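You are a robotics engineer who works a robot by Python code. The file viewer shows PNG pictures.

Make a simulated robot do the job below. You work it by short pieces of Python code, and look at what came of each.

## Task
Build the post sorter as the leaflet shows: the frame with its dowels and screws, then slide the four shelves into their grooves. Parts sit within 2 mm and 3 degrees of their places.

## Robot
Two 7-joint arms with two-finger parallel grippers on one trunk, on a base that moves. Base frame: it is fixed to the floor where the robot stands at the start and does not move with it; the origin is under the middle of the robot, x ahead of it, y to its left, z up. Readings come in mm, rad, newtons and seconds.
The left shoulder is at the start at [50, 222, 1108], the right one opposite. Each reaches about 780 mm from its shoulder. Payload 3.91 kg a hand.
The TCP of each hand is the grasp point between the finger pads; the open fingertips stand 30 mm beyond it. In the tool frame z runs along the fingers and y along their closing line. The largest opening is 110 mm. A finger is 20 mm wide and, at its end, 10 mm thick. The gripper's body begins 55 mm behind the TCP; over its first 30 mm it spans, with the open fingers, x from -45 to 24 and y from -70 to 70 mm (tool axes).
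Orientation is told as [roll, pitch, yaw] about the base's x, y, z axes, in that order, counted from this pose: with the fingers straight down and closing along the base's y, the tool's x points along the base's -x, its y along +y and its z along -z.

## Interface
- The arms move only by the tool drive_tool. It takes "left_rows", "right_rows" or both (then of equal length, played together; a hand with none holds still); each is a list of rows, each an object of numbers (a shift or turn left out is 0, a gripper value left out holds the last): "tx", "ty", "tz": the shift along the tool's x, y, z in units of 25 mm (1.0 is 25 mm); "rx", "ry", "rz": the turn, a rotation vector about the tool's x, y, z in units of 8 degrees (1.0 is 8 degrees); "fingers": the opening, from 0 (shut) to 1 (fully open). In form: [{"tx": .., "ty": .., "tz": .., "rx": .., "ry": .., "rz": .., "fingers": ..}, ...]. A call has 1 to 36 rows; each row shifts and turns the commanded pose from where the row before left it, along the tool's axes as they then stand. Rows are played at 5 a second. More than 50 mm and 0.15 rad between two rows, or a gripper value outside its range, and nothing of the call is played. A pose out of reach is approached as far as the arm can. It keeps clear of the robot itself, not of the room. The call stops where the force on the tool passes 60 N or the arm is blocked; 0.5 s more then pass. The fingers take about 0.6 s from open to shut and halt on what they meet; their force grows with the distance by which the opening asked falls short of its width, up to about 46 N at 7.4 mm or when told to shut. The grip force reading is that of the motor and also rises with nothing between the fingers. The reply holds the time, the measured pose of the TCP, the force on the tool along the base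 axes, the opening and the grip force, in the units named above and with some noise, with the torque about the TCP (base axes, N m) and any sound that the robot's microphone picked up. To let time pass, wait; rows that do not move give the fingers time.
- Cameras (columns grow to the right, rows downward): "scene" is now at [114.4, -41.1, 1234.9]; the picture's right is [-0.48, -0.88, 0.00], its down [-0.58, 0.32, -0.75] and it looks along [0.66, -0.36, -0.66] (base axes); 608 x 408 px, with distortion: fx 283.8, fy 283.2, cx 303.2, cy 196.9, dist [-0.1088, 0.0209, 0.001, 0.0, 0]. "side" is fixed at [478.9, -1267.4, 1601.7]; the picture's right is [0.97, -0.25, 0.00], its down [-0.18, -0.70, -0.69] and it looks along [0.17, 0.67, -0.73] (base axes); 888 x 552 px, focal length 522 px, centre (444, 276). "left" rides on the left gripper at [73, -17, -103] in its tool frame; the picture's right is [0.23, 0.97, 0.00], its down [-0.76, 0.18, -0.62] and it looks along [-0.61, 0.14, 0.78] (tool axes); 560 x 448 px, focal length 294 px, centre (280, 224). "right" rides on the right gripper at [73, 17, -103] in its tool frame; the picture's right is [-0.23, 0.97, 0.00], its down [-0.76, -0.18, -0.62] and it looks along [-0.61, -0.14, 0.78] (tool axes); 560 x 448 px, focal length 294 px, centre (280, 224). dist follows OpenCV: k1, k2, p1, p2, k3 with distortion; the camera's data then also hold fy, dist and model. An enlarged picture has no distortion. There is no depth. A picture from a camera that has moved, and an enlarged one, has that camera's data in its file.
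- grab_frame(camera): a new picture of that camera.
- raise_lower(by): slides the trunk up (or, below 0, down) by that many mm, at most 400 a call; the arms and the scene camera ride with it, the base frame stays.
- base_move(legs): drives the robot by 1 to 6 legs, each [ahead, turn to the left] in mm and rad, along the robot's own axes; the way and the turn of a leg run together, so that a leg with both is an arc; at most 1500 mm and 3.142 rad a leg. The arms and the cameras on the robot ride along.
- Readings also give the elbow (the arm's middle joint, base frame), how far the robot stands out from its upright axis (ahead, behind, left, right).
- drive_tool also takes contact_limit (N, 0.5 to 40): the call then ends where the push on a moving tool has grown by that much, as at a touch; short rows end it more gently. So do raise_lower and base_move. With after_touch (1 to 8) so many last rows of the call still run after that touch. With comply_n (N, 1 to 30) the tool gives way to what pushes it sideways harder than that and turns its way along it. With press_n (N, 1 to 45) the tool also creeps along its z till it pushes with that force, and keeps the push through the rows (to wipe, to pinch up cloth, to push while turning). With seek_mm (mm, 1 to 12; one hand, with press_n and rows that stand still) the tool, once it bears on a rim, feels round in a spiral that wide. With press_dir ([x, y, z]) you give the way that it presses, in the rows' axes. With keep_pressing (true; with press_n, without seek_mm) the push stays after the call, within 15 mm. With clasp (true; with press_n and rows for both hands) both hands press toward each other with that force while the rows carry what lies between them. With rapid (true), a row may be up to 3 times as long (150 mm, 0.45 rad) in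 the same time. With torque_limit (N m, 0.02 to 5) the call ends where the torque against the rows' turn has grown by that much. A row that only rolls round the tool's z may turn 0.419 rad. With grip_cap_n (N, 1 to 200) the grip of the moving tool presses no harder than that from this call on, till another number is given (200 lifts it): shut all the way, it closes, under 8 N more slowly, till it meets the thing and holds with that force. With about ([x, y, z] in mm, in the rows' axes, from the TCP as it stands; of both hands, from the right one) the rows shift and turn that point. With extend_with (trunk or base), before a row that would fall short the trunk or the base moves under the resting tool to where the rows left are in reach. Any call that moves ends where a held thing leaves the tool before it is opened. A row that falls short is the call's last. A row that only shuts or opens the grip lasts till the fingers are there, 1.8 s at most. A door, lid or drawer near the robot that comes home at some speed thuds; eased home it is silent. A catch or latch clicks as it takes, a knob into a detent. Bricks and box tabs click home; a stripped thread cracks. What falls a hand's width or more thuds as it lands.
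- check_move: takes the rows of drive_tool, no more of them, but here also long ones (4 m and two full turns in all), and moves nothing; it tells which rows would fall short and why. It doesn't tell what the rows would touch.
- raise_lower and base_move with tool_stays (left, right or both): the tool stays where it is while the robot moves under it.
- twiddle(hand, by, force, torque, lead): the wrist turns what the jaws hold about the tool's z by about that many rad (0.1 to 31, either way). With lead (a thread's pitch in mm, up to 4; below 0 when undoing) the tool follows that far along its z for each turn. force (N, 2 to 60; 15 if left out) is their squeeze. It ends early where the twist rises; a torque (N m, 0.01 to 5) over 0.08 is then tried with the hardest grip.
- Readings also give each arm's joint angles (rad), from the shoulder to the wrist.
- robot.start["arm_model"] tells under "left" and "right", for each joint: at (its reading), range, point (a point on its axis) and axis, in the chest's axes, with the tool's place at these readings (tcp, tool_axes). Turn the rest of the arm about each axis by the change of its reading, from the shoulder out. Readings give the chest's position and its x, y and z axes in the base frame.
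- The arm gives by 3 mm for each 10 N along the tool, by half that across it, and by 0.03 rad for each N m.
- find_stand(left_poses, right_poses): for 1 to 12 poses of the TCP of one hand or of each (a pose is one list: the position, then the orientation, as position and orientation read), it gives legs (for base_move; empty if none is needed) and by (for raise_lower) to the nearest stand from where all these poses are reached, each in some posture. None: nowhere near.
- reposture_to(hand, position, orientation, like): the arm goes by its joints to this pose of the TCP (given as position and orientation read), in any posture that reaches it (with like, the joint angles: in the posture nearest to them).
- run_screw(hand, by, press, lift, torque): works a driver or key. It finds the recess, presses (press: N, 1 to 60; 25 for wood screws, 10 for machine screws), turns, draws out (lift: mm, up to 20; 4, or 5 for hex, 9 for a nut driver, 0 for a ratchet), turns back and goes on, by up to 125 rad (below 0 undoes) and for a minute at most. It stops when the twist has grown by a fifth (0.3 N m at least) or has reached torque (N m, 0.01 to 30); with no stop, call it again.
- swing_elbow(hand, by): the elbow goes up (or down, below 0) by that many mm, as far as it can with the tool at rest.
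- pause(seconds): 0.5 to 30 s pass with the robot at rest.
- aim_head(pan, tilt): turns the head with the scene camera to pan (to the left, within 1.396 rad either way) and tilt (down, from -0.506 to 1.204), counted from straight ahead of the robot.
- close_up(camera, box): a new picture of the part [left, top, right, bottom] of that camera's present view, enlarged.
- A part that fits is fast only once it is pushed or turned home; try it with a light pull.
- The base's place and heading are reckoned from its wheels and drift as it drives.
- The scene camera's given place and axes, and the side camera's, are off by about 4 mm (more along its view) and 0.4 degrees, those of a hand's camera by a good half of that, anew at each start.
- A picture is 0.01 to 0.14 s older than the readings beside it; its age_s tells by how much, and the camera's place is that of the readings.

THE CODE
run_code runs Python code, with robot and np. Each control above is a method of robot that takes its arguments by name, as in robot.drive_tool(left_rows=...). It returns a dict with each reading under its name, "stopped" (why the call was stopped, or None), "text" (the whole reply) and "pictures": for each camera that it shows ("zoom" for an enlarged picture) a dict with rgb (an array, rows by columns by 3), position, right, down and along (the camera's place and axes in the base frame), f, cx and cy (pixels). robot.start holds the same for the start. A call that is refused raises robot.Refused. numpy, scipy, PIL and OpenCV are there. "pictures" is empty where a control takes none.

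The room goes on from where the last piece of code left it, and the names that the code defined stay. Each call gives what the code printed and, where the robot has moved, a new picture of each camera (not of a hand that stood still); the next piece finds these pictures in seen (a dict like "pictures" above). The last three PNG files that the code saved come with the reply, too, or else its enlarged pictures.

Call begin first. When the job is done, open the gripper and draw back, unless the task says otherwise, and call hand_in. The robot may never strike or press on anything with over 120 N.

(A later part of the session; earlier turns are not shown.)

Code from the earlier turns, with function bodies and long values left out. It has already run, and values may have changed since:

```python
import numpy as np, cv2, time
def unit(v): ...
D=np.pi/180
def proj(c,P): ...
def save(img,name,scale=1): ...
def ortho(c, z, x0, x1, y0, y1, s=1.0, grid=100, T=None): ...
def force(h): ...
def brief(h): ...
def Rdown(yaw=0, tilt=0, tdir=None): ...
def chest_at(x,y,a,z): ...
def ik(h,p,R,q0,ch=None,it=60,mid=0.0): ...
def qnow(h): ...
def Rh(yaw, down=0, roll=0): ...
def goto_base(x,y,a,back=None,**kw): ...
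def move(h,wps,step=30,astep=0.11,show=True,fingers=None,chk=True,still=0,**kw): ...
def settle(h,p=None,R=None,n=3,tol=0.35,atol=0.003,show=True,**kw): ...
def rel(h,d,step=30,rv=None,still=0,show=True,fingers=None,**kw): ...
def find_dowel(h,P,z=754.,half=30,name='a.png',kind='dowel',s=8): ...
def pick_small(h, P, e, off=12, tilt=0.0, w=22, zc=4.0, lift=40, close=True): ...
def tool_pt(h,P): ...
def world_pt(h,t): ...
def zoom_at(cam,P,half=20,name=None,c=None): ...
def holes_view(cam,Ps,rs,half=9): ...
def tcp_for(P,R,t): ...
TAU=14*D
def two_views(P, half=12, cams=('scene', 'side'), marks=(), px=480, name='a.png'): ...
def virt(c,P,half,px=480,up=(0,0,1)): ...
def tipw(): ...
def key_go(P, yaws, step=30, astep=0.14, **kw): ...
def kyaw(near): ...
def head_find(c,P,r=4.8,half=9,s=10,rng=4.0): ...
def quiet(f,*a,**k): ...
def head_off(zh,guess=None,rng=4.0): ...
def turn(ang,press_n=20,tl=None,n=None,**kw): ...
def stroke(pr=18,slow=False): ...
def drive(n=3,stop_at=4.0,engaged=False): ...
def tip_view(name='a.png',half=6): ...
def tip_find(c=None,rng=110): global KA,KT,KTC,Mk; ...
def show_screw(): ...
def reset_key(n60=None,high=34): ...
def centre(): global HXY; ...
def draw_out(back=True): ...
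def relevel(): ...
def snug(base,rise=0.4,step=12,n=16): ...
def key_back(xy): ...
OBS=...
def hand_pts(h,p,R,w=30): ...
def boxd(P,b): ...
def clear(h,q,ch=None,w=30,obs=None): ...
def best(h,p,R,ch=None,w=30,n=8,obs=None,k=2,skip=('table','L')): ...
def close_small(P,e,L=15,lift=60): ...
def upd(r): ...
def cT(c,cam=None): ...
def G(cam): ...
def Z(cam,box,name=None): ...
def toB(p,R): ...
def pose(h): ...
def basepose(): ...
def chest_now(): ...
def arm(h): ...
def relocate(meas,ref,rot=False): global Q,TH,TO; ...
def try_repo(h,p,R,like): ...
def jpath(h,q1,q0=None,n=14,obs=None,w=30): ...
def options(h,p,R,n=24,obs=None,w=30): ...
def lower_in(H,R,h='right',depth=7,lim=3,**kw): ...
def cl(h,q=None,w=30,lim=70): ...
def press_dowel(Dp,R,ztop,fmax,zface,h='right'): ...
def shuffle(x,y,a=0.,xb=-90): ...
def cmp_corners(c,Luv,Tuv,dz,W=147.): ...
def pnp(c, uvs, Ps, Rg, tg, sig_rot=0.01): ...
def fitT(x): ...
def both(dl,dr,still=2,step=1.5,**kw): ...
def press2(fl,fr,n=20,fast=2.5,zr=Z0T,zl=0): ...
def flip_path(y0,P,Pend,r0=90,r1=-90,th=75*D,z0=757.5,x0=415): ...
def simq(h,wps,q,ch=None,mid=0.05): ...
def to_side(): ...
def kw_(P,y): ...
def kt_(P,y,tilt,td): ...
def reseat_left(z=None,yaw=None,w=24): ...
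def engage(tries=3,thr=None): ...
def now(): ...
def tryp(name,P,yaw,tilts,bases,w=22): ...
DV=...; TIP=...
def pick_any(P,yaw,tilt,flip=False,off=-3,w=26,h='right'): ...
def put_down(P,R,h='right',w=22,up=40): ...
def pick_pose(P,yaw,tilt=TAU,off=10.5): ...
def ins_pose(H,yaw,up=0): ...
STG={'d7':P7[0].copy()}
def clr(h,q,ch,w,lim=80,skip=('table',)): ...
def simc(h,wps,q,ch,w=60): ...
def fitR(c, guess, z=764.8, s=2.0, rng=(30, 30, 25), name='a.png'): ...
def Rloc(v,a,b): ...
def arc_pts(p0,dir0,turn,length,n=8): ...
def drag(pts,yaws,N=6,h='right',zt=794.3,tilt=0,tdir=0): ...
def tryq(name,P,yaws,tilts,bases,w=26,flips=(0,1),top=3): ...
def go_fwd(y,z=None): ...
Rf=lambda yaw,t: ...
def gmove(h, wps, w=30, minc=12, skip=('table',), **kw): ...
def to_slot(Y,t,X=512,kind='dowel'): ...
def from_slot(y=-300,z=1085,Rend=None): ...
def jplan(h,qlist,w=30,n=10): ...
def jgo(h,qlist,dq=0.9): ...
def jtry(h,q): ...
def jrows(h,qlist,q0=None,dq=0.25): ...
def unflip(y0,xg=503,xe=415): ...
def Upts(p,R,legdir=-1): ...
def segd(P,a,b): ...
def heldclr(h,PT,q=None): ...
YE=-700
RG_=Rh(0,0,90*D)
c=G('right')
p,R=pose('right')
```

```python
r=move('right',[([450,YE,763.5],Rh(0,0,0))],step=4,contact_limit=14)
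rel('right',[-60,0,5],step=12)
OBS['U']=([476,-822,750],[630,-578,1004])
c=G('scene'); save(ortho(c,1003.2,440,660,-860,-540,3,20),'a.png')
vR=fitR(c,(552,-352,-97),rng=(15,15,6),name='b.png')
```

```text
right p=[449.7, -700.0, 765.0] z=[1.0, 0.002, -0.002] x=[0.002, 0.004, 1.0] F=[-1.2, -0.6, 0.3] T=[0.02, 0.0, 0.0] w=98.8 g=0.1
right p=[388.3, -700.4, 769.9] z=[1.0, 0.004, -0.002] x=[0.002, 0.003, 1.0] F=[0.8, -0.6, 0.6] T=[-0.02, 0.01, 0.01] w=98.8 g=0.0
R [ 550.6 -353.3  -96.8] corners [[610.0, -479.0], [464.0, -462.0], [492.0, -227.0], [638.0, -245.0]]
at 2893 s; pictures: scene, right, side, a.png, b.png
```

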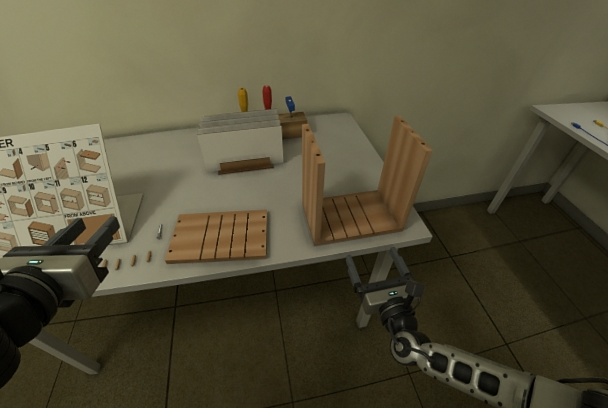

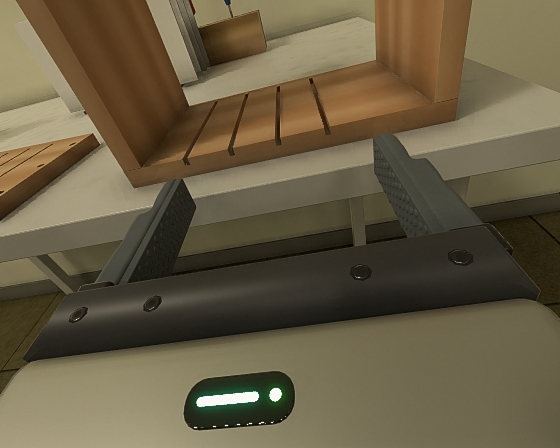

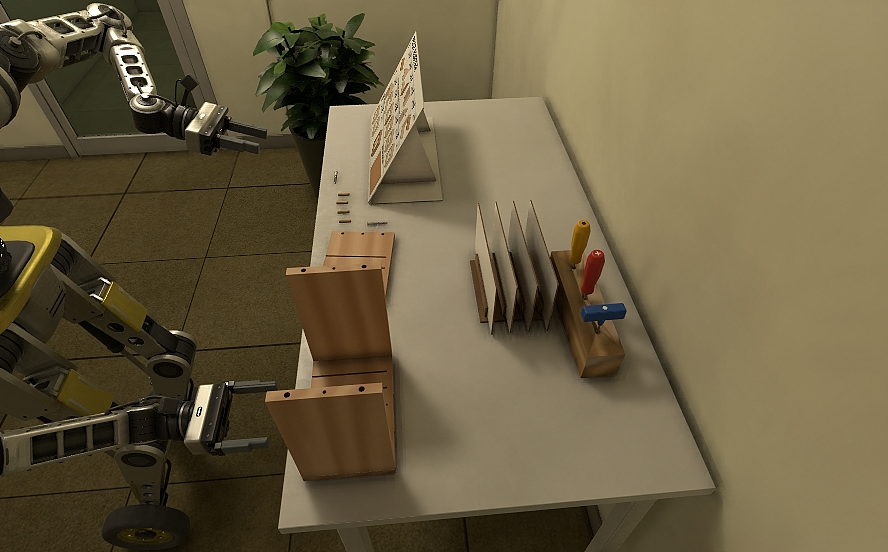

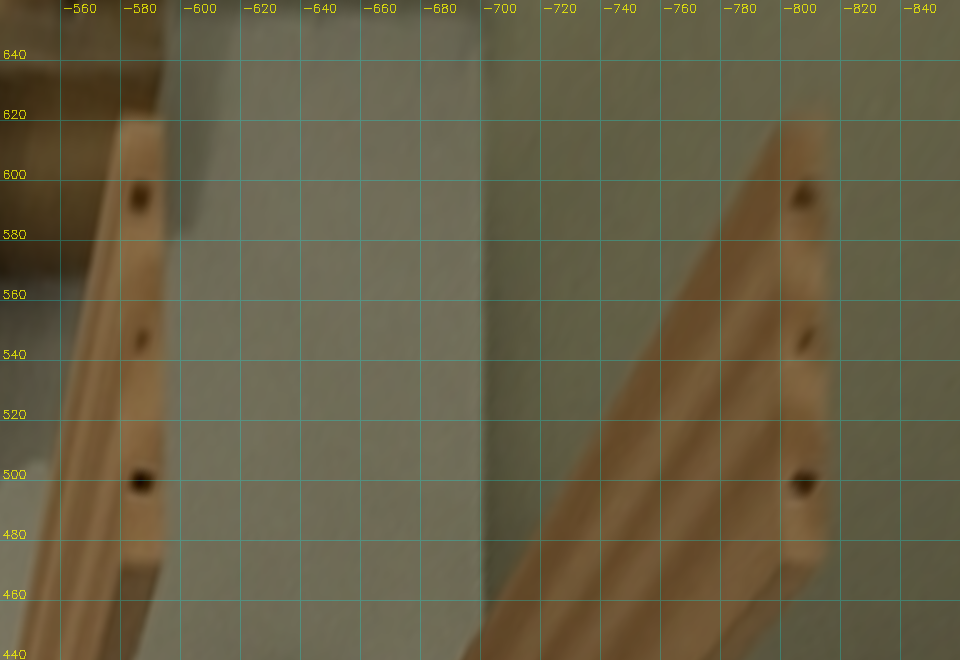

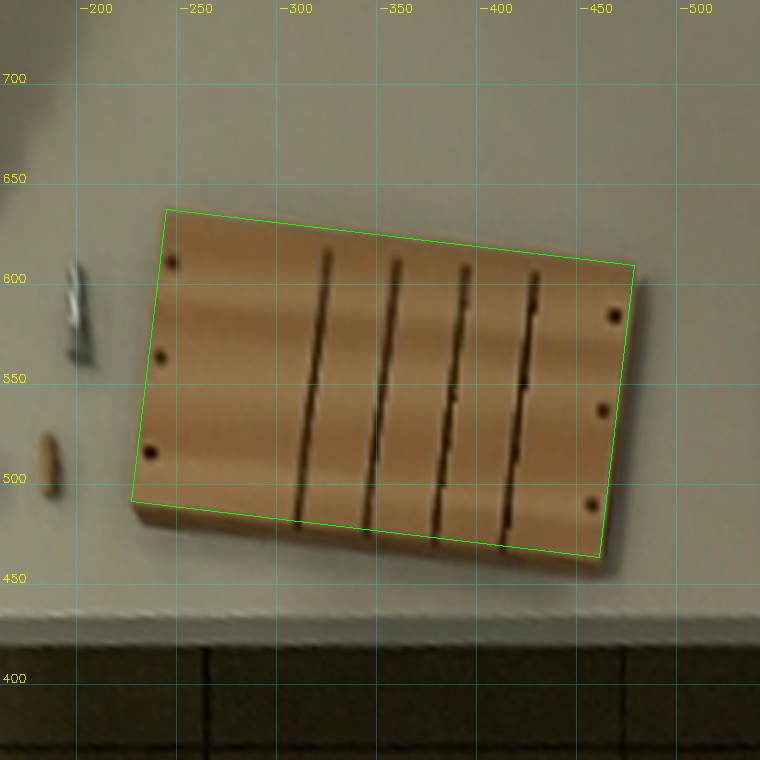

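```python
HO={'Bb':np.array([600,-809,1003.2]),'Bf':np.array([506,-809,1003.2]),'Tb':np.array([600,-588,1003.2]),'Tf':np.array([506,-588,1003.2])}
del OBS['U']; OBS['T']=([480,-596,750],[627,-580,1003.2]); OBS['B']=([480,-817,750],[627,-801,1003.2])
ch=chest_at(50,-180,0,1130)
for dn,hn,yw in (('d8','Bb',-54),('d7','Bf',-25),('d5','Tb',-60),('d4','Tf',10)):
    p,R=pick_pose(STG[dn],0); q,e=ik('right',p,R,np.array([1.37,0.67,-1.64,1.9,1.12,-1.36,1.29]),ch,it=60,mid=0.05); print(dn,hn,np.round(q,2),round(e,1),clr('right',q,ch,22))
    pi,Ri=ins_pose(HO[hn],yw*D)
    simc('right',[([450,-230,930],Rdown(0,20*D)),([450,-300,1000],Rh(0,60*D,90*D)),([470,-380,1060],Rh(-10*D,45*D,0)),(pi+[0,0,50],Ri),(pi-[0,0,8],Ri)],q,ch,w=8)
```

```text
d8 Bb [ 1.2   0.23 -1.65  1.53  0.97 -1.35  1.39] 0.0 {'leaf': 74}
  [ 450 -230  930] [ 1.58  0.46 -1.66  2.07  1.19 -1.51  1.63] 0.0 0.44 {} elb [ 376. -516. 1131.]
  [ 450 -300 1000] [ 1.91  0.72 -1.78  2.3   1.24 -1.42  0.04] 0.0 0.22 {} elb [ 325. -584. 1205.]
  [ 470 -380 1060] [ 2.09  0.96 -1.85  2.4   1.1  -1.48 -1.51] 0.0 0.12 {} elb [ 265. -635. 1218.]
  [ 585. -788. 1085.] [ 1.71  1.32 -1.74  1.56  0.29 -1.18 -1.64] 0.0 0.13 {'T': 76, 'B': 57} elb [ 193. -686. 1140.]
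  [ 585. -788. 1027.] [ 1.55  1.31 -1.73  1.54  0.19 -1.15 -1.48] 0.0 0.83 {'T': 25, 'B': 7} elb [ 196. -685. 1125.]
d7 Bf [ 1.16 -0.14 -1.61  1.17  0.94 -1.38  1.38] 0.0 {'leaf': 70}
  [ 450 -230  930] [ 1.58  0.46 -1.66  2.07  1.19 -1.51  1.63] 0.0 0.4 {} elb [ 376. -516. 1131.]
  [ 450 -300 1000] [ 1.91  0.72 -1.78  2.3   1.24 -1.42  0.04] 0.0 0.22 {} elb [ 325. -584. 1205.]
  [ 470 -380 1060] [ 2.09  0.96 -1.85  2.4   1.1  -1.48 -1.51] 0.0 0.12 {} elb [ 265. -635. 1218.]
  [ 482. -798. 1085.] [ 1.75  1.89 -1.69  1.85  0.62 -0.51 -2.19] 0.0 0.06 {'B': 66} elb [  27. -691. 1114.]
  [ 482. -798. 1027.] [ 1.8   1.88 -1.92  1.83  0.25 -0.42 -1.85] 0.0 0.65 {'B': 9} elb [  31. -691. 1107.]
d5 Tb [ 1.2   0.1  -1.66  1.43  0.97 -1.36  1.42] 0.0 {'leaf': 68}
  [ 450 -230  930] [ 1.59  0.46 -1.66  2.07  1.19 -1.51  1.63] 0.0 0.44 {} elb [ 376. -516. 1134.]
  [ 450 -300 1000] [ 1.91  0.72 -1.78  2.3   1.24 -1.42  0.04] 0.0 0.22 {} elb [ 325. -584. 1205.]
  [ 470 -380 1060] [ 2.09  0.96 -1.85  2.4   1.1  -1.48 -1.51] 0.0 0.12 {} elb [ 265. -635. 1218.]
  [ 587. -565. 1085.] [ 1.99  0.81 -2.12  1.8   0.58 -1.83 -1.19] 0.0 0.16 {'T': 64} elb [ 303. -606. 1209.]
  [ 587. -565. 1027.] [ 1.84  0.8  -2.12  1.78  0.5  -1.82 -1.09] 0.0 0.18 {'T': 7} elb [ 314. -604. 1178.]
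d4 Tf [ 1.19 -0.02 -1.65  1.31  0.97 -1.37  1.42] 0.0 {'leaf': 71}
  [ 450 -230  930] [ 1.59  0.46 -1.67  2.07  1.2  -1.5   1.63] 0.0 0.44 {} elb [ 376. -516. 1133.]
  [ 450 -300 1000] [ 1.91  0.72 -1.78  2.3   1.24 -1.42  0.04] 0.0 0.22 {} elb [ 325. -584. 1205.]
  [ 470 -380 1060] [ 2.09  0.96 -1.85  2.4   1.1  -1.48 -1.51] 0.0 0.12 {} elb [ 265. -635. 1218.]
  [ 480. -593. 1085.] [ 1.43  1.92 -1.46  2.21  1.07 -0.23 -2.6 ] 0.0 0.02 {'T': 65} elb [  18. -689. 1144.]
  [ 480. -593. 1027.] [ 1.73  1.91 -1.91  2.19  0.67 -0.17 -2.37] 0.0 0.31 {'T': 7} elb [  21. -689. 1111.]
at 2893 s; pictures: none, as the robot has not moved
```

```python
gmove('right',[([370,-680,880],Rh(0,30*D,60*D)),([350,-600,950],Rh(0,60*D,130*D)),([340,-530,980],Rh(0,70*D,180*D))],w=99,fingers=22/110,astep=0.13)
r=goto_base(50,-160,0.,back=False)
r=upd(robot.raise_lower(by=float(1130-chest_now()[0][2]))); r=upd(robot.aim_head(pan=-0.45,tilt=0.8))
print(np.round(basepose(),3),chest_now()[0]); print(brief('left')); print(brief('right'),np.round(qnow('right'),2))
```

```text
right p=[340.1, -530.6, 980.1] z=[0.339, -0.002, -0.941] x=[-0.941, 0.002, -0.339] F=[0.5, 0.3, 0.2] T=[0.0, 0.03, -0.02] w=22.0 g=0.0 [ 1.38  0.56 -1.52  2.13  1.06 -1.6   1.55] {}
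legs [[0.0, 1.217], [317.704, 0.0], [0.0, -1.217]]
stopped None base [  57.61 -151.26   -0.01]
[  57.61 -151.26   -0.01] [  56.68 -153.88 1131.6 ]
left p=[481.1, 77.6, 952.8] z=[0.955, -0.142, -0.259] x=[0.255, -0.041, 0.966] F=[0.4, 0.8, 0.2] T=[0.01, 0.02, -0.02] w=44.8 g=0.0
right p=[452.2, -239.2, 910.0] z=[0.338, -0.009, -0.941] x=[-0.941, 0.019, -0.338] F=[0.3, -0.1, 0.1] T=[-0.02, 0.03, 0.01] w=22.0 g=0.0 [ 1.38  0.56 -1.53  2.12  1.05 -1.6   1.54]
at 2914 s; pictures: scene, right, left, side
```

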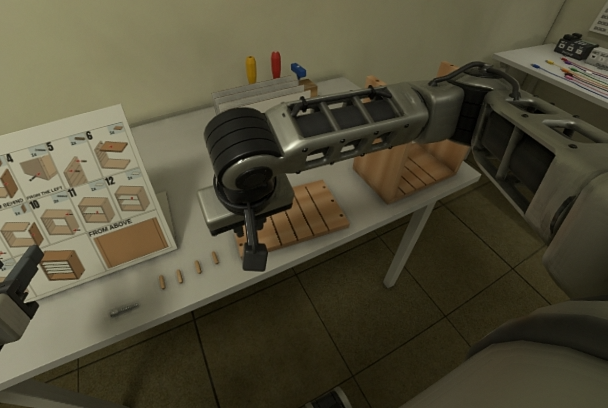

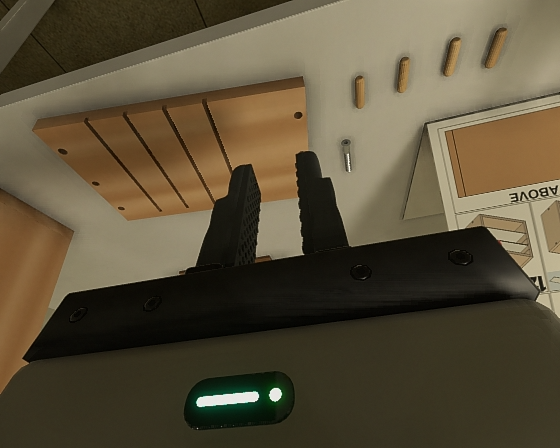

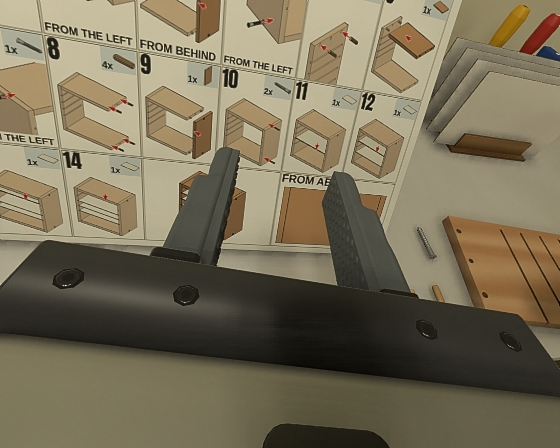

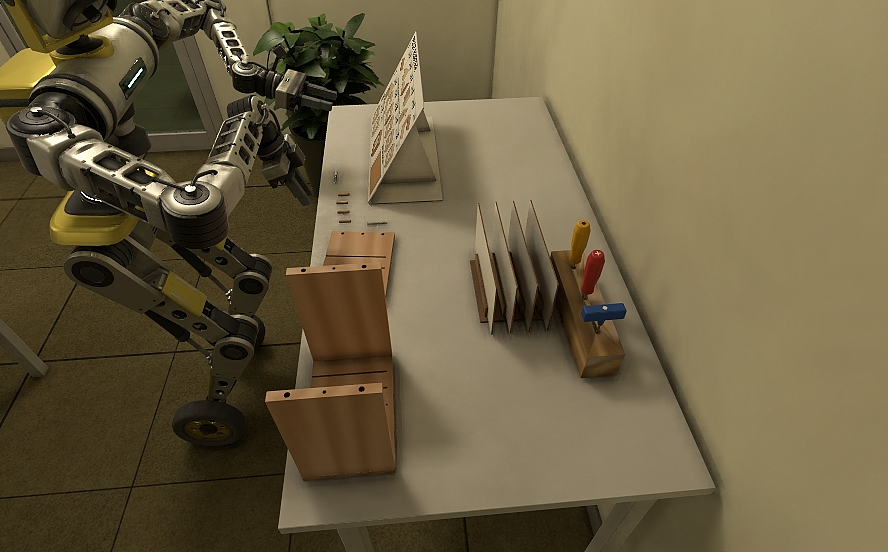

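```python
Rd=Rdown(0,TAU)
gmove('right',[([490,-165,850],Rd)],w=22)
M={k:find_dowel('right',STG[k],half=22,name='a.png' if k=='d8' else 'b.png') for k in ('d4','d5','d8')}
relocate([M[k][0] for k in M],[STG[k] for k in M])
P,e=find_dowel('right',STG['d8'],half=22)
```

```text
right p=[489.9, -166.2, 849.3] z=[0.244, 0.004, -0.97] x=[-0.97, -0.005, -0.244] F=[-0.4, 0.6, -0.3] T=[-0.01, -0.0, -0.01] w=22.0 g=0.0 [ 1.28  0.29 -1.57  1.72  1.04 -1.5   1.43] {}
dowel [509.61 -95.34] dir -178.3 len 31.8 wid 8.0
dowel [ 514.33 -132.07] dir -179.2 len 32.0 wid 7.6
dowel [ 520.03 -167.48] dir -179.5 len 32.0 wid 7.6
angle -2.38
shift [ 0.7 -8.2] TO [-12.3 -12.8   0. ] base [  58.33 -159.47   -0.01]
dowel [ 520.74 -175.68] dir -179.6 len 32.1 wid 7.7
at 2915 s; pictures: scene, right, side, b.png, a.png
```

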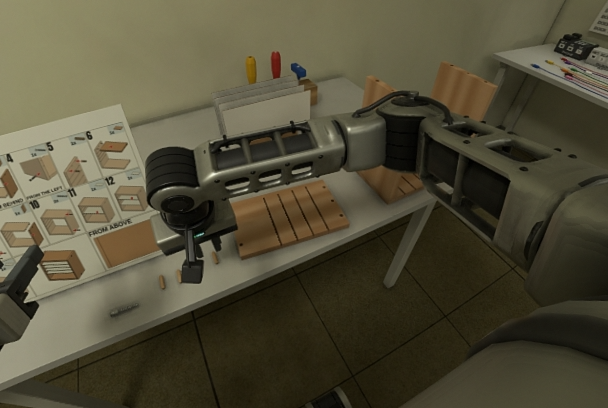

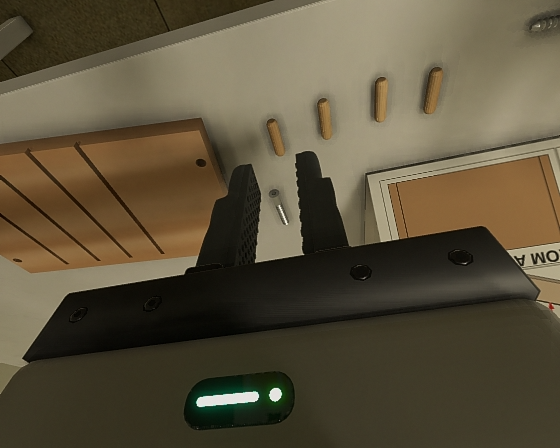

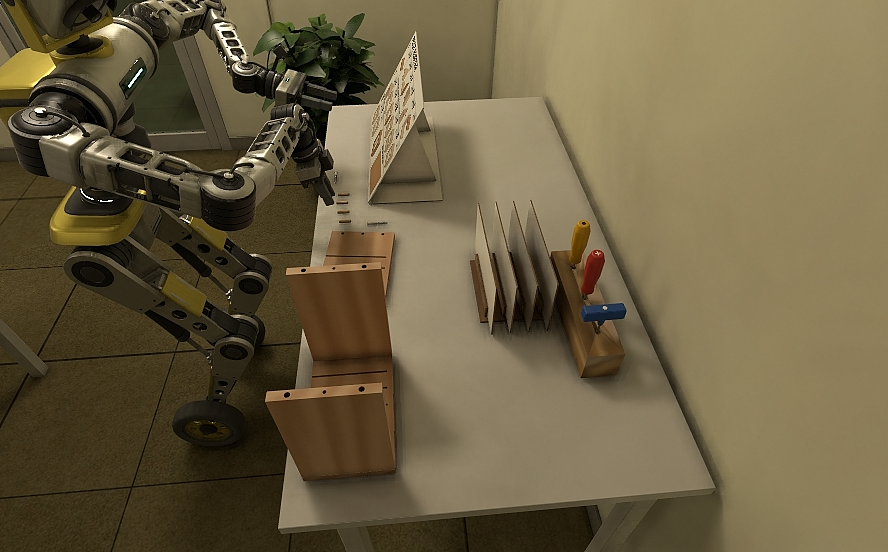

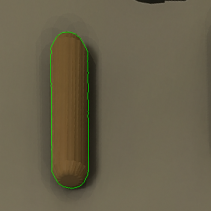

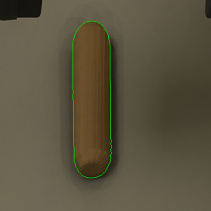

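```python
def get_dowel(P,e):
    global TIP,DV
    e=np.array(e); e=e if e[0]>0 else -e
    pick_small('right',P,e,off=10.5,tilt=TAU)
    TIP,DV=close_small(P,e)
get_dowel(P,e)
```

```text
settled 2 err [ 1.29 -1.67 -0.17] 0.0058
STOP stopped in row 8 (right hand): the force on the tool changed by as much as was asked; the commanded pose now lies on the row's line, as far along as the tool got
right p=[502.0, -175.8, 782.7] z=[0.244, 0.006, -0.97] x=[-0.97, -0.011, -0.244] F=[0.2, 0.5, 0.0] T=[-0.04, 0.02, -0.01] w=22.0 g=0.0
right p=[502.0, -175.7, 783.0] z=[0.244, 0.006, -0.97] x=[-0.97, -0.011, -0.244] F=[-0.2, -0.5, 0.7] T=[-0.0, 0.01, 0.0] w=5.7 g=46.1
right p=[501.5, -175.5, 840.4] z=[0.244, 0.006, -0.97] x=[-0.97, -0.011, -0.244] F=[0.7, -0.6, -0.1] T=[-0.02, -0.01, -0.01] w=5.7 g=46.0
centre [-11.2   0.   32.4] dir [-0.97  0.    0.24] tip [-25.7   0.   36.1]
at 2923 s; pictures: scene, right, side, a.png, b.png
```

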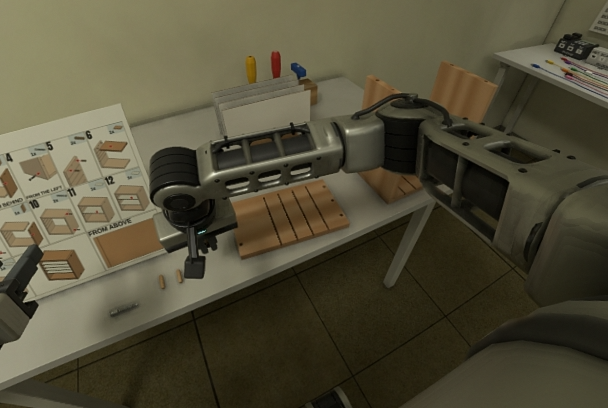

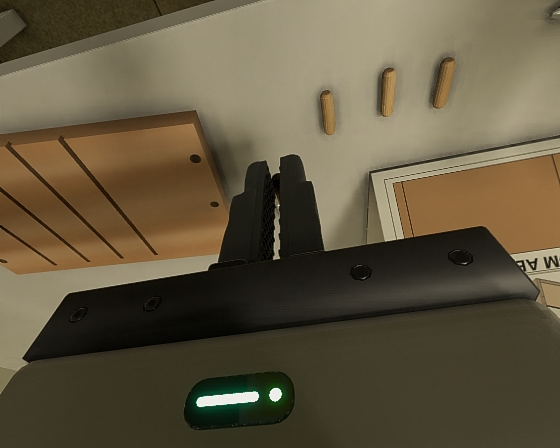

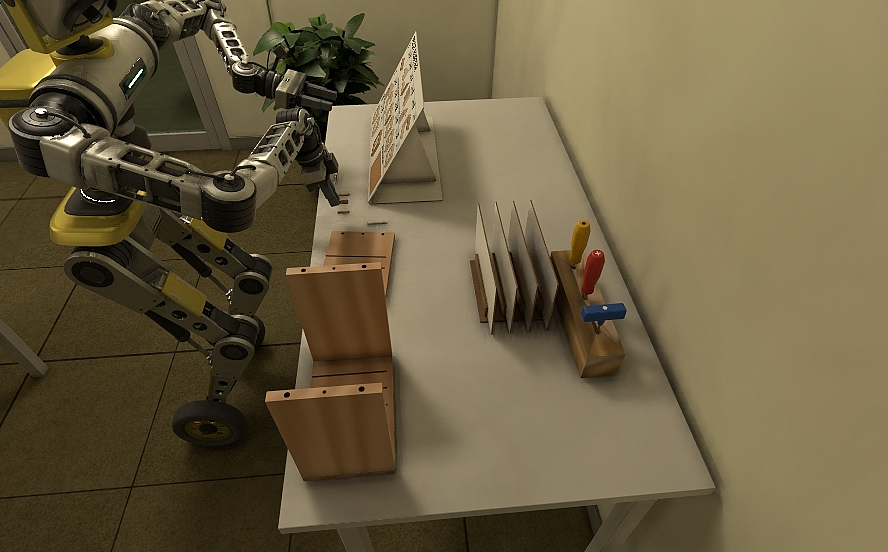

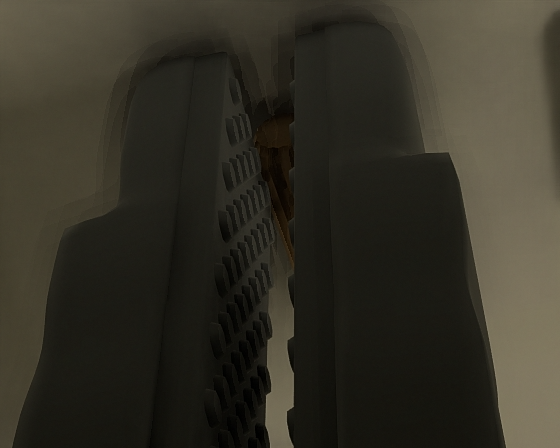

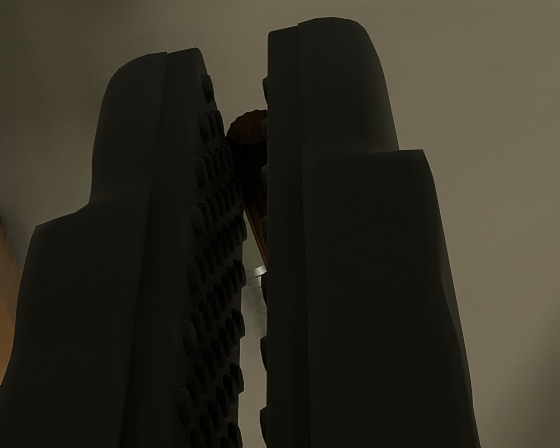

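```python
TIP=TIP+[0.3,0,-1.0]
def to_hole(hn,yw,up=45):
    Ri=Rh(yw*D,TAU); p=tcp_for(HO[hn]+[0,0,up],Ri,TIP)
    gmove('right',[([460,-230,930],Rdown(0,20*D)),([460,-300,1000],Rh(0,60*D,90*D)),([480,-390,1065],Rh(-10*D,42*D,0)),(p+[0,0,15],Ri),(p,Ri)],w=8,astep=0.13)
    return Ri
Ri=to_hole('Bb',-54)
c=G('right'); save(ortho(c,1003.2,480,660,-870,-750,5,10),'b.png')
V=two_views(world_pt('right',TIP)+[0,0,-10],half=50,marks=[world_pt('right',TIP),HO['Bb']])
```

```text
right p=[583.5, -786.0, 1079.1] z=[0.569, -0.785, -0.244] x=[0.146, -0.196, 0.97] F=[0.7, -0.1, 0.1] T=[-0.02, -0.02, 0.04] w=5.7 g=46.1 [ 1.76  1.32 -1.83  1.54  0.29 -1.13 -1.61] {'T': 72, 'B': 54}
at 2933 s; pictures: scene, right, side, b.png, a.png
```

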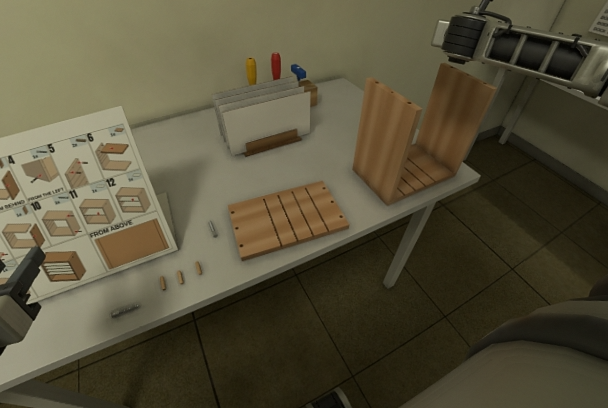

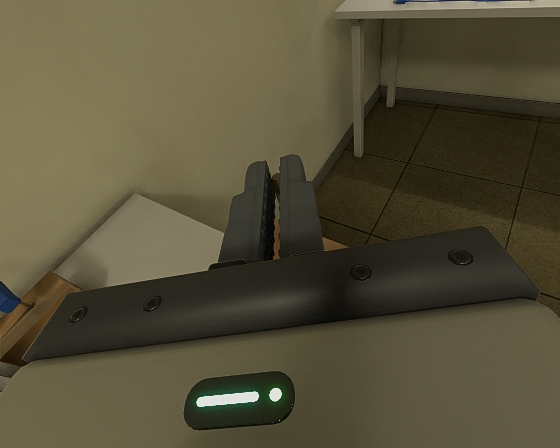

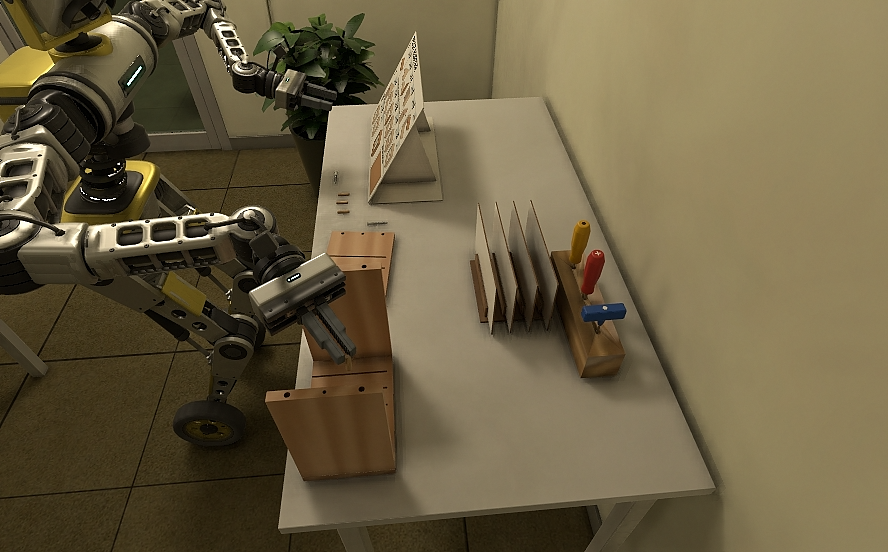

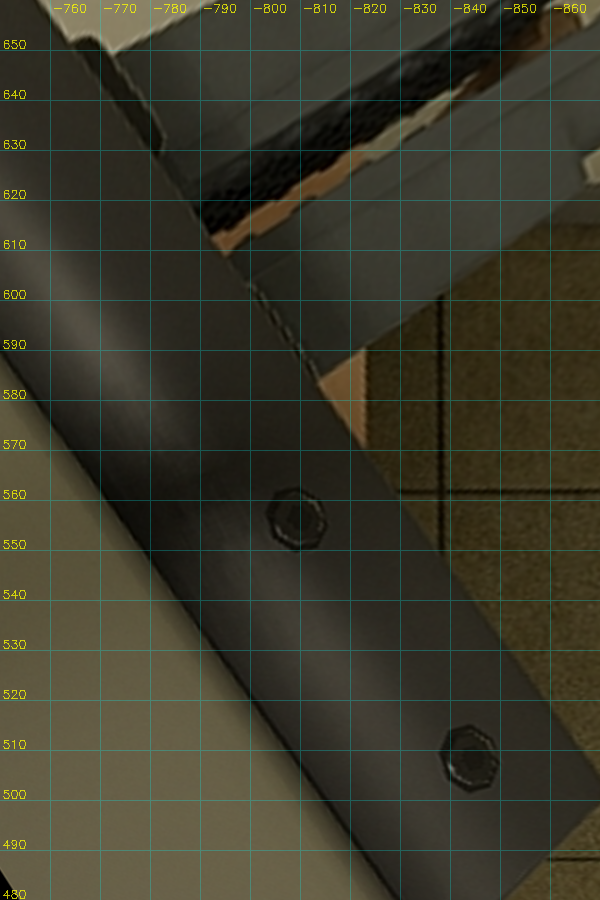

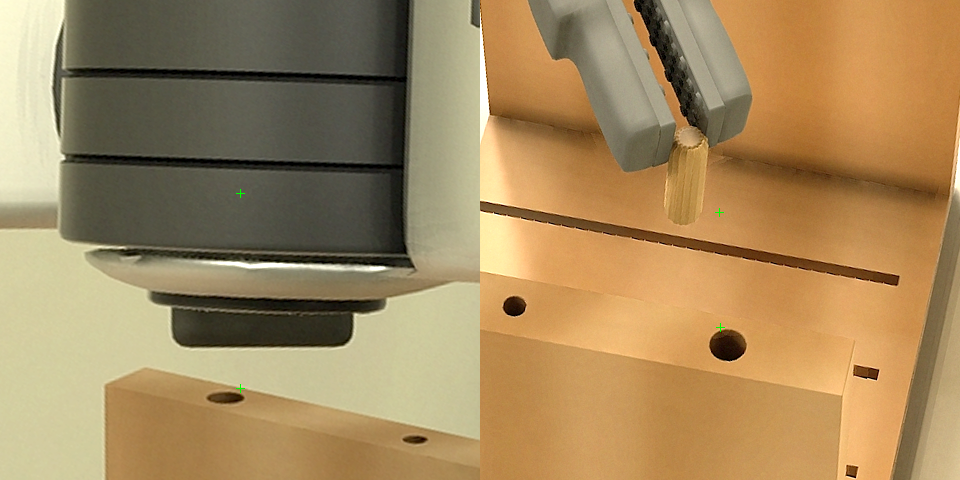

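```python
p,R=pose('right'); back=-np.array([np.cos(-54*D),np.sin(-54*D),0])
gmove('right',[(p+back*75+[0,0,-15],Ri)],w=8)
out,im=holes_view('right',[np.array([602,-815,1003.2]),np.array([555,-815,1003.2]),np.array([508,-815,1003.2])],[4,2.5,4],half=11); save(im,'b.png')
out2,im=holes_view('side',[np.array([601,-814,1003.2]),np.array([554,-814,1003.2]),np.array([507,-814,1003.2])],[4,2.5,4],half=11); save(im,'c.png')
```

```text
right p=[539.4, -723.9, 1063.2] z=[0.572, -0.785, -0.238] x=[0.139, -0.194, 0.971] F=[0.1, 0.0, 0.0] T=[0.01, 0.0, 0.01] w=5.7 g=46.2 [ 1.72  1.42 -1.82  1.88  0.21 -1.36 -1.51] {'T': 39, 'B': 65}
   right [ 611.5 -813.5 1003.2] 3.8 0.032
   right [ 564.3 -813.9 1003.2] 2.3 0.037
   right [ 517.1 -814.4 1003.2] 3.8 0.034
   side [ 602.6 -813.1 1003.2] 4 0.05
   side [ 555.2 -812.8 1003.2] 2.5 0.05
   side [ 507.6 -812.4 1003.2] 4 0.05
at 2935 s; pictures: scene, right, side, b.png, c.png
```

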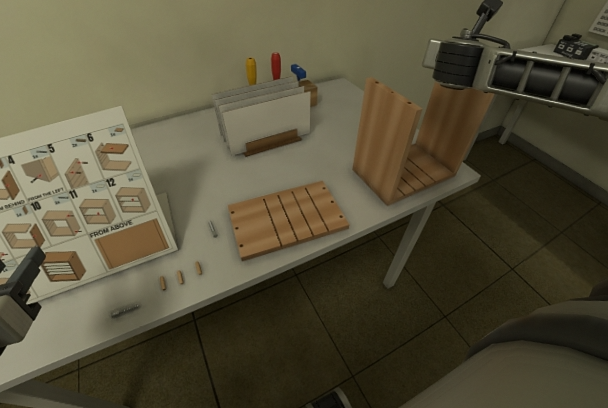

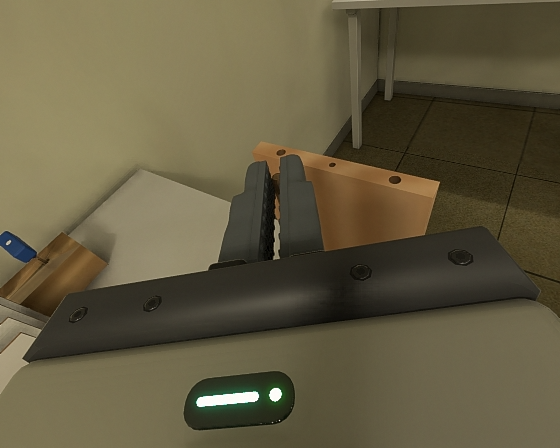

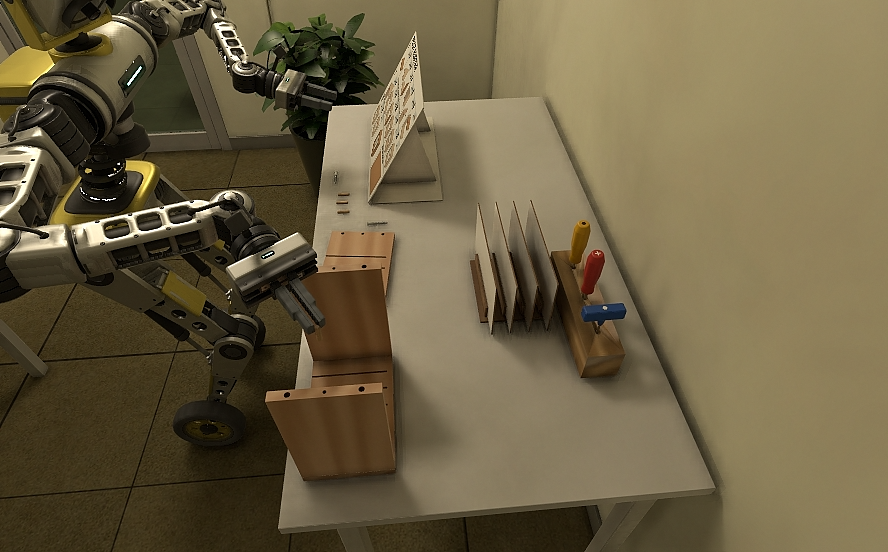

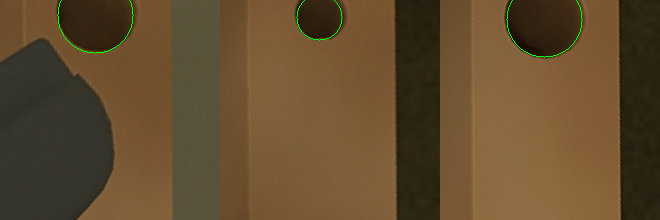

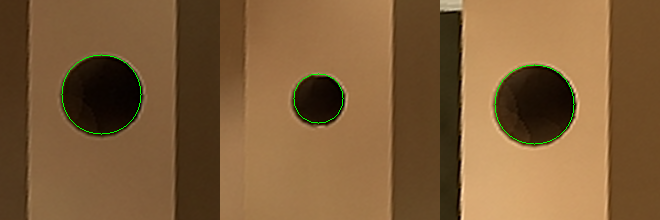

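```python
HO['Bb']=np.array([611.5,-813.5,1003.2]); HO['Bf']=np.array([517.2,-814.4,1003.2]); HO['Tb']=np.array([609.4,-592,1003.2]); HO['Tf']=np.array([515.1,-592.9,1003.2])
OBS['T']=([489,-601,750],[636,-584,1003.2]); OBS['B']=([490,-822,750],[638,-806,1003.2])
SOFF=np.array([-9.,0.5,0])
def circ(c,C,r,ax=(0,0,1),n=40):
    ax=unit(ax); a=unit(np.cross(ax,[1,0,0.3])); b=np.cross(ax,a); t=np.linspace(0,2*np.pi,n)
    return proj(c,np.array(C)+r*(np.outer(np.cos(t),a)+np.outer(np.sin(t),b)))
def side_check(H,L=30,rr=4,rtop=3.1,half=24,name='a.png',hr=4,second='scene'):
    # hole as the side camera sees it; draws where the dowel would be if it stood right over the hole at the tip's present height
    o,_=holes_view('side',[H+SOFF],[hr],half=8); Hs_=o[0][2]; dz=world_pt('right',TIP)[2]-H[2]
    c=zoom_at('side',Hs_+[0,0,dz+L/2],half*1.3); v=virt(c,Hs_+[0,0,dz+L/2-3],half,720); im=v['rgb'].copy()
    for C,r,col in ((Hs_,hr,(0,255,0)),(Hs_+[0,0,dz+1],rr,(0,255,255)),(Hs_+[0,0,dz+L],rtop,(255,0,255))):
        for u in circ(v,C,r,n=24): cv2.circle(im,(int(u[0]),int(u[1])),1,col,-1)
    ims=[im]
    if second:
        v2=virt(zoom_at(second,H+[0,0,dz+L/2],half*1.6),H+[0,0,dz+L/2-3],half*1.3,720); ims.append(v2['rgb'])
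    save(np.hstack(ims),name); print('tip-hole (arm)',np.round(world_pt('right',TIP)-H,2),'px/mm',360/half); return v,Hs_,dz
H=HO['Bb']
gmove('right',[(tcp_for(H+[0,0,25],Ri,TIP),Ri)],w=8)
move('right',[(tcp_for(H+[0,0,9],Ri,TIP),Ri)],step=4,show=False); settle('right',tcp_for(H+[0,0,7],Ri,TIP),Ri,n=2,tol=0.8,atol=0.006); print(cl('right',w=8))
v,Hs_,dz=side_check(H,second=None)
```

```text
right p=[595.8, -792.1, 1060.9] z=[0.571, -0.786, -0.239] x=[0.141, -0.194, 0.971] F=[-0.4, 0.0, 0.7] T=[0.0, -0.02, 0.0] w=5.7 g=45.6 [ 1.68  1.28 -1.8   1.47  0.25 -1.09 -1.55] {'T': 53, 'B': 37}
settled 1 err [ 0.01 -0.23 -0.57] 0.0038
{'T': 37, 'B': 22}
   side [ 602.5 -813.7 1003.2] 3.8 0.03
tip-hole (arm) [-0.09  0.31  7.48] px/mm 15.0
at 2938 s; pictures: scene, right, side, a.png
```

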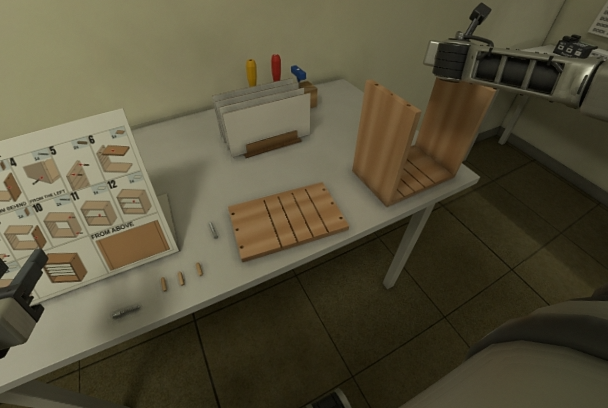

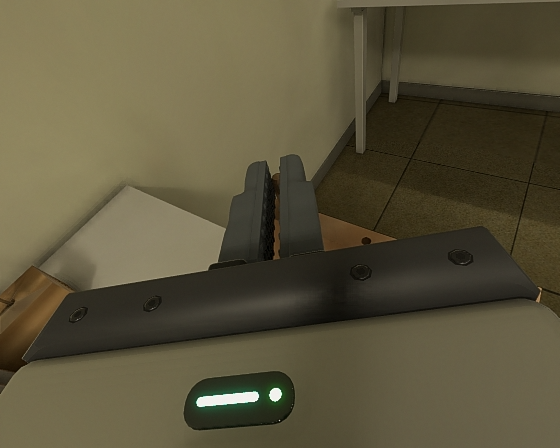

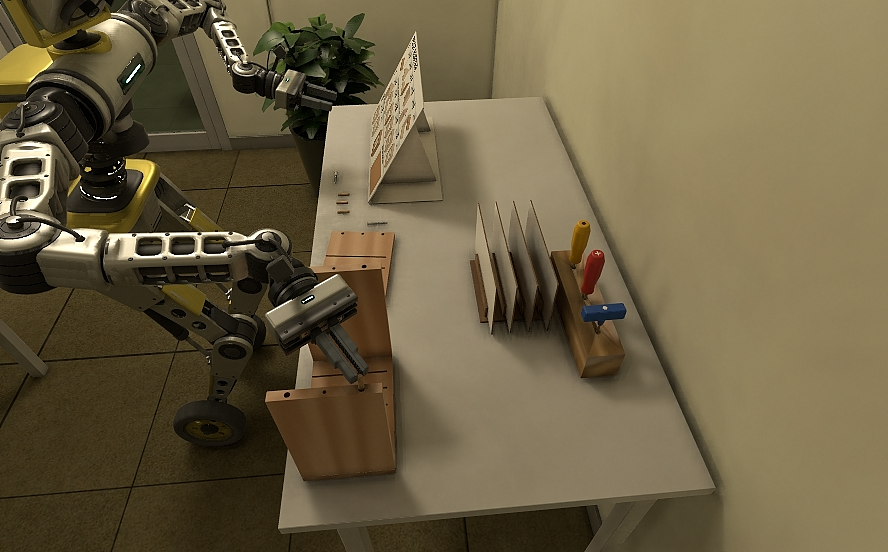

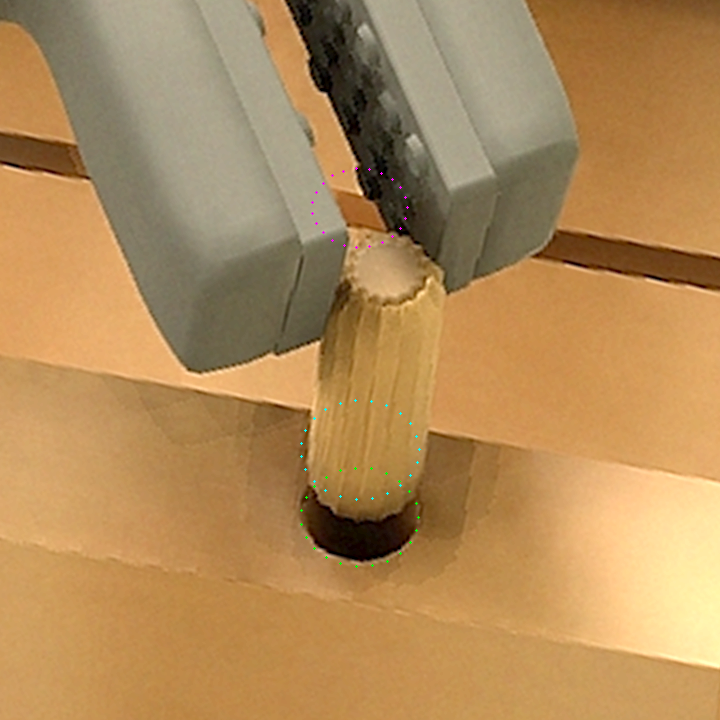

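```python
top=world_pt('right',TIP-30*DV); c2=zoom_at('right',top,14); v2=virt(c2,top,10,600); im=v2['rgb'].copy()
for u in circ(v2,top,2.5,n=24): cv2.circle(im,(int(u[0]),int(u[1])),1,(0,255,0),-1)
save(im,'b.png'); print(v['position'],v['along'])
```

```text
[  677.53 -1181.28  1590.99] [-0.11  0.54 -0.83]
at 2938 s; pictures: b.png
```

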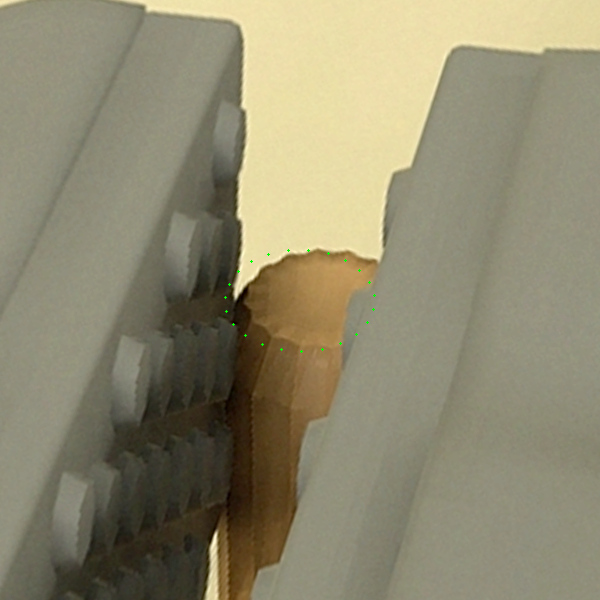

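```python
tipw=world_pt('right',TIP)+np.array([0.4*np.cos(-54*D),0.4*np.sin(-54*D),-2.75]); TIP=tool_pt('right',tipw); print(TIP)
Ri=Rh(-54*D,10*D)
move('right',[(tcp_for(H+[0,0,5],Ri,TIP),Ri)],step=1,astep=0.015,show=False); settle('right',tcp_for(H+[0,0,4],Ri,TIP),Ri,n=2,tol=0.7,atol=0.006); print(cl('right',w=8))
v,Hs_,dz=side_check(H,second=None,rtop=2.5)
```

```text
[-27.96  -0.    36.14]
settled 1 err [-1.34 -1.84  0.01] 0.006
{'T': 19, 'B': 22}
   side [ 602.2 -813.3 1003.2] 4 0.035
tip-hole (arm) [1.39 1.68 4.13] px/mm 15.0
at 2940 s; pictures: scene, right, side, a.png
```

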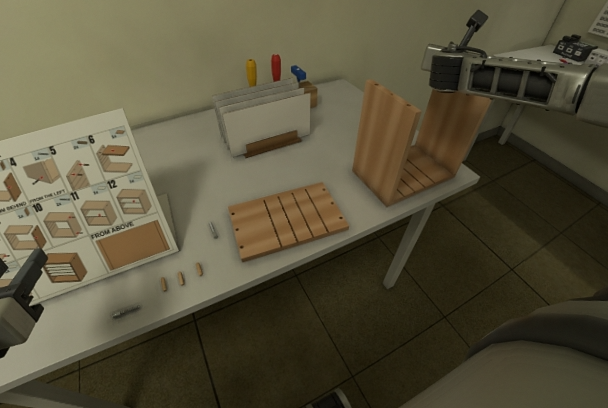

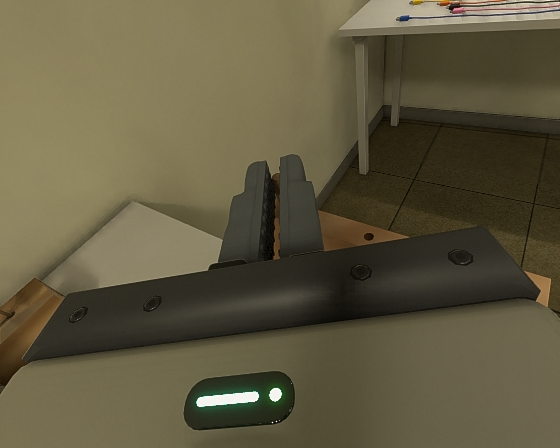

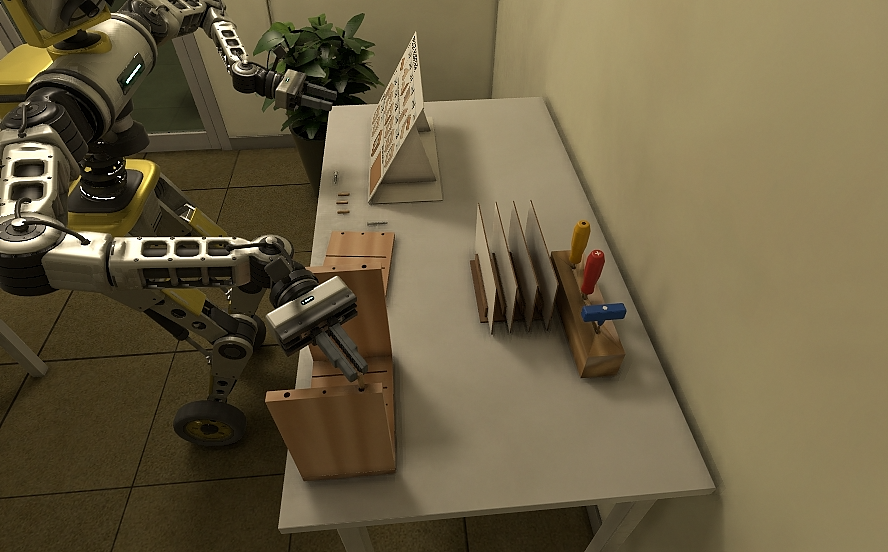

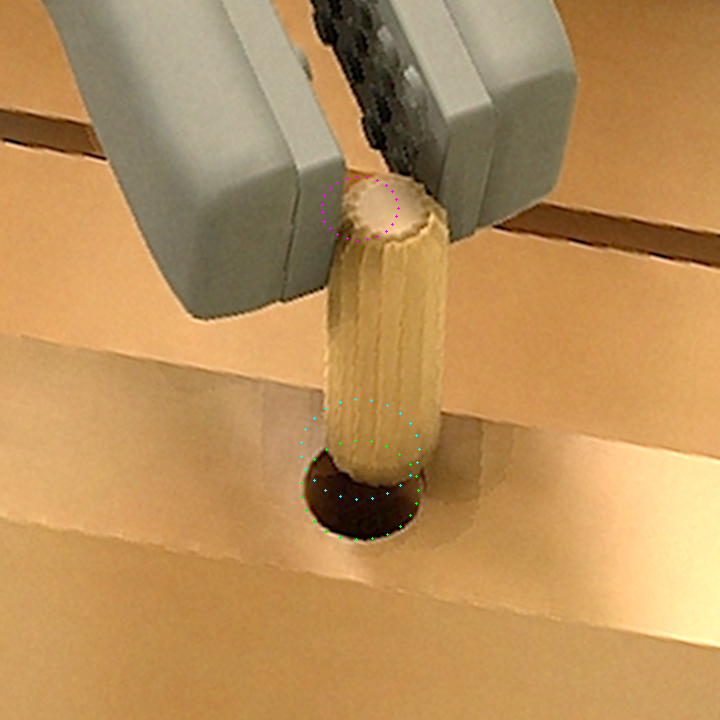

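```python
def nudge_to(H,dz,tol=0.6,n=4,h='right'):
    for i in range(n):
        d=np.array(H)+[0,0,dz]-world_pt(h,TIP)
        if np.hypot(d[0],d[1])<tol and abs(d[2])<1.5: break
        rel(h,d*np.array([1,1,1.0]),step=1.0,still=1,show=False)
    print('at',np.round(world_pt(h,TIP)-H,2),np.round(force(h),1))
nudge_to(H+[0,0.3,0],2.0)
r=rel('right',[0,0,-7],step=0.8,contact_limit=3); print(np.round(world_pt('right',TIP)-H,2))
v,Hs_,dz=side_check(H,second=None,rtop=2.5)
```

```text
at [0.96 0.03 1.42] [-0.5 -1.5  0.4]
STOP stopped in row 4 (right hand): the force on the tool changed by as much as was asked; the commanded pose now lies on the row's line, as far along as the tool got
right p=[593.8, -788.7, 1038.4] z=[0.574, -0.802, -0.163] x=[0.094, -0.133, 0.987] F=[0.2, -0.5, 1.0] T=[-0.07, -0.0, -0.05] w=5.7 g=46.1
[ 0.42 -0.48  1.72]
   side [ 602.5 -813.1 1003.2] 4.2 0.031
tip-hole (arm) [ 0.42 -0.48  1.72] px/mm 15.0
at 2945 s; pictures: scene, right, side, a.png
```

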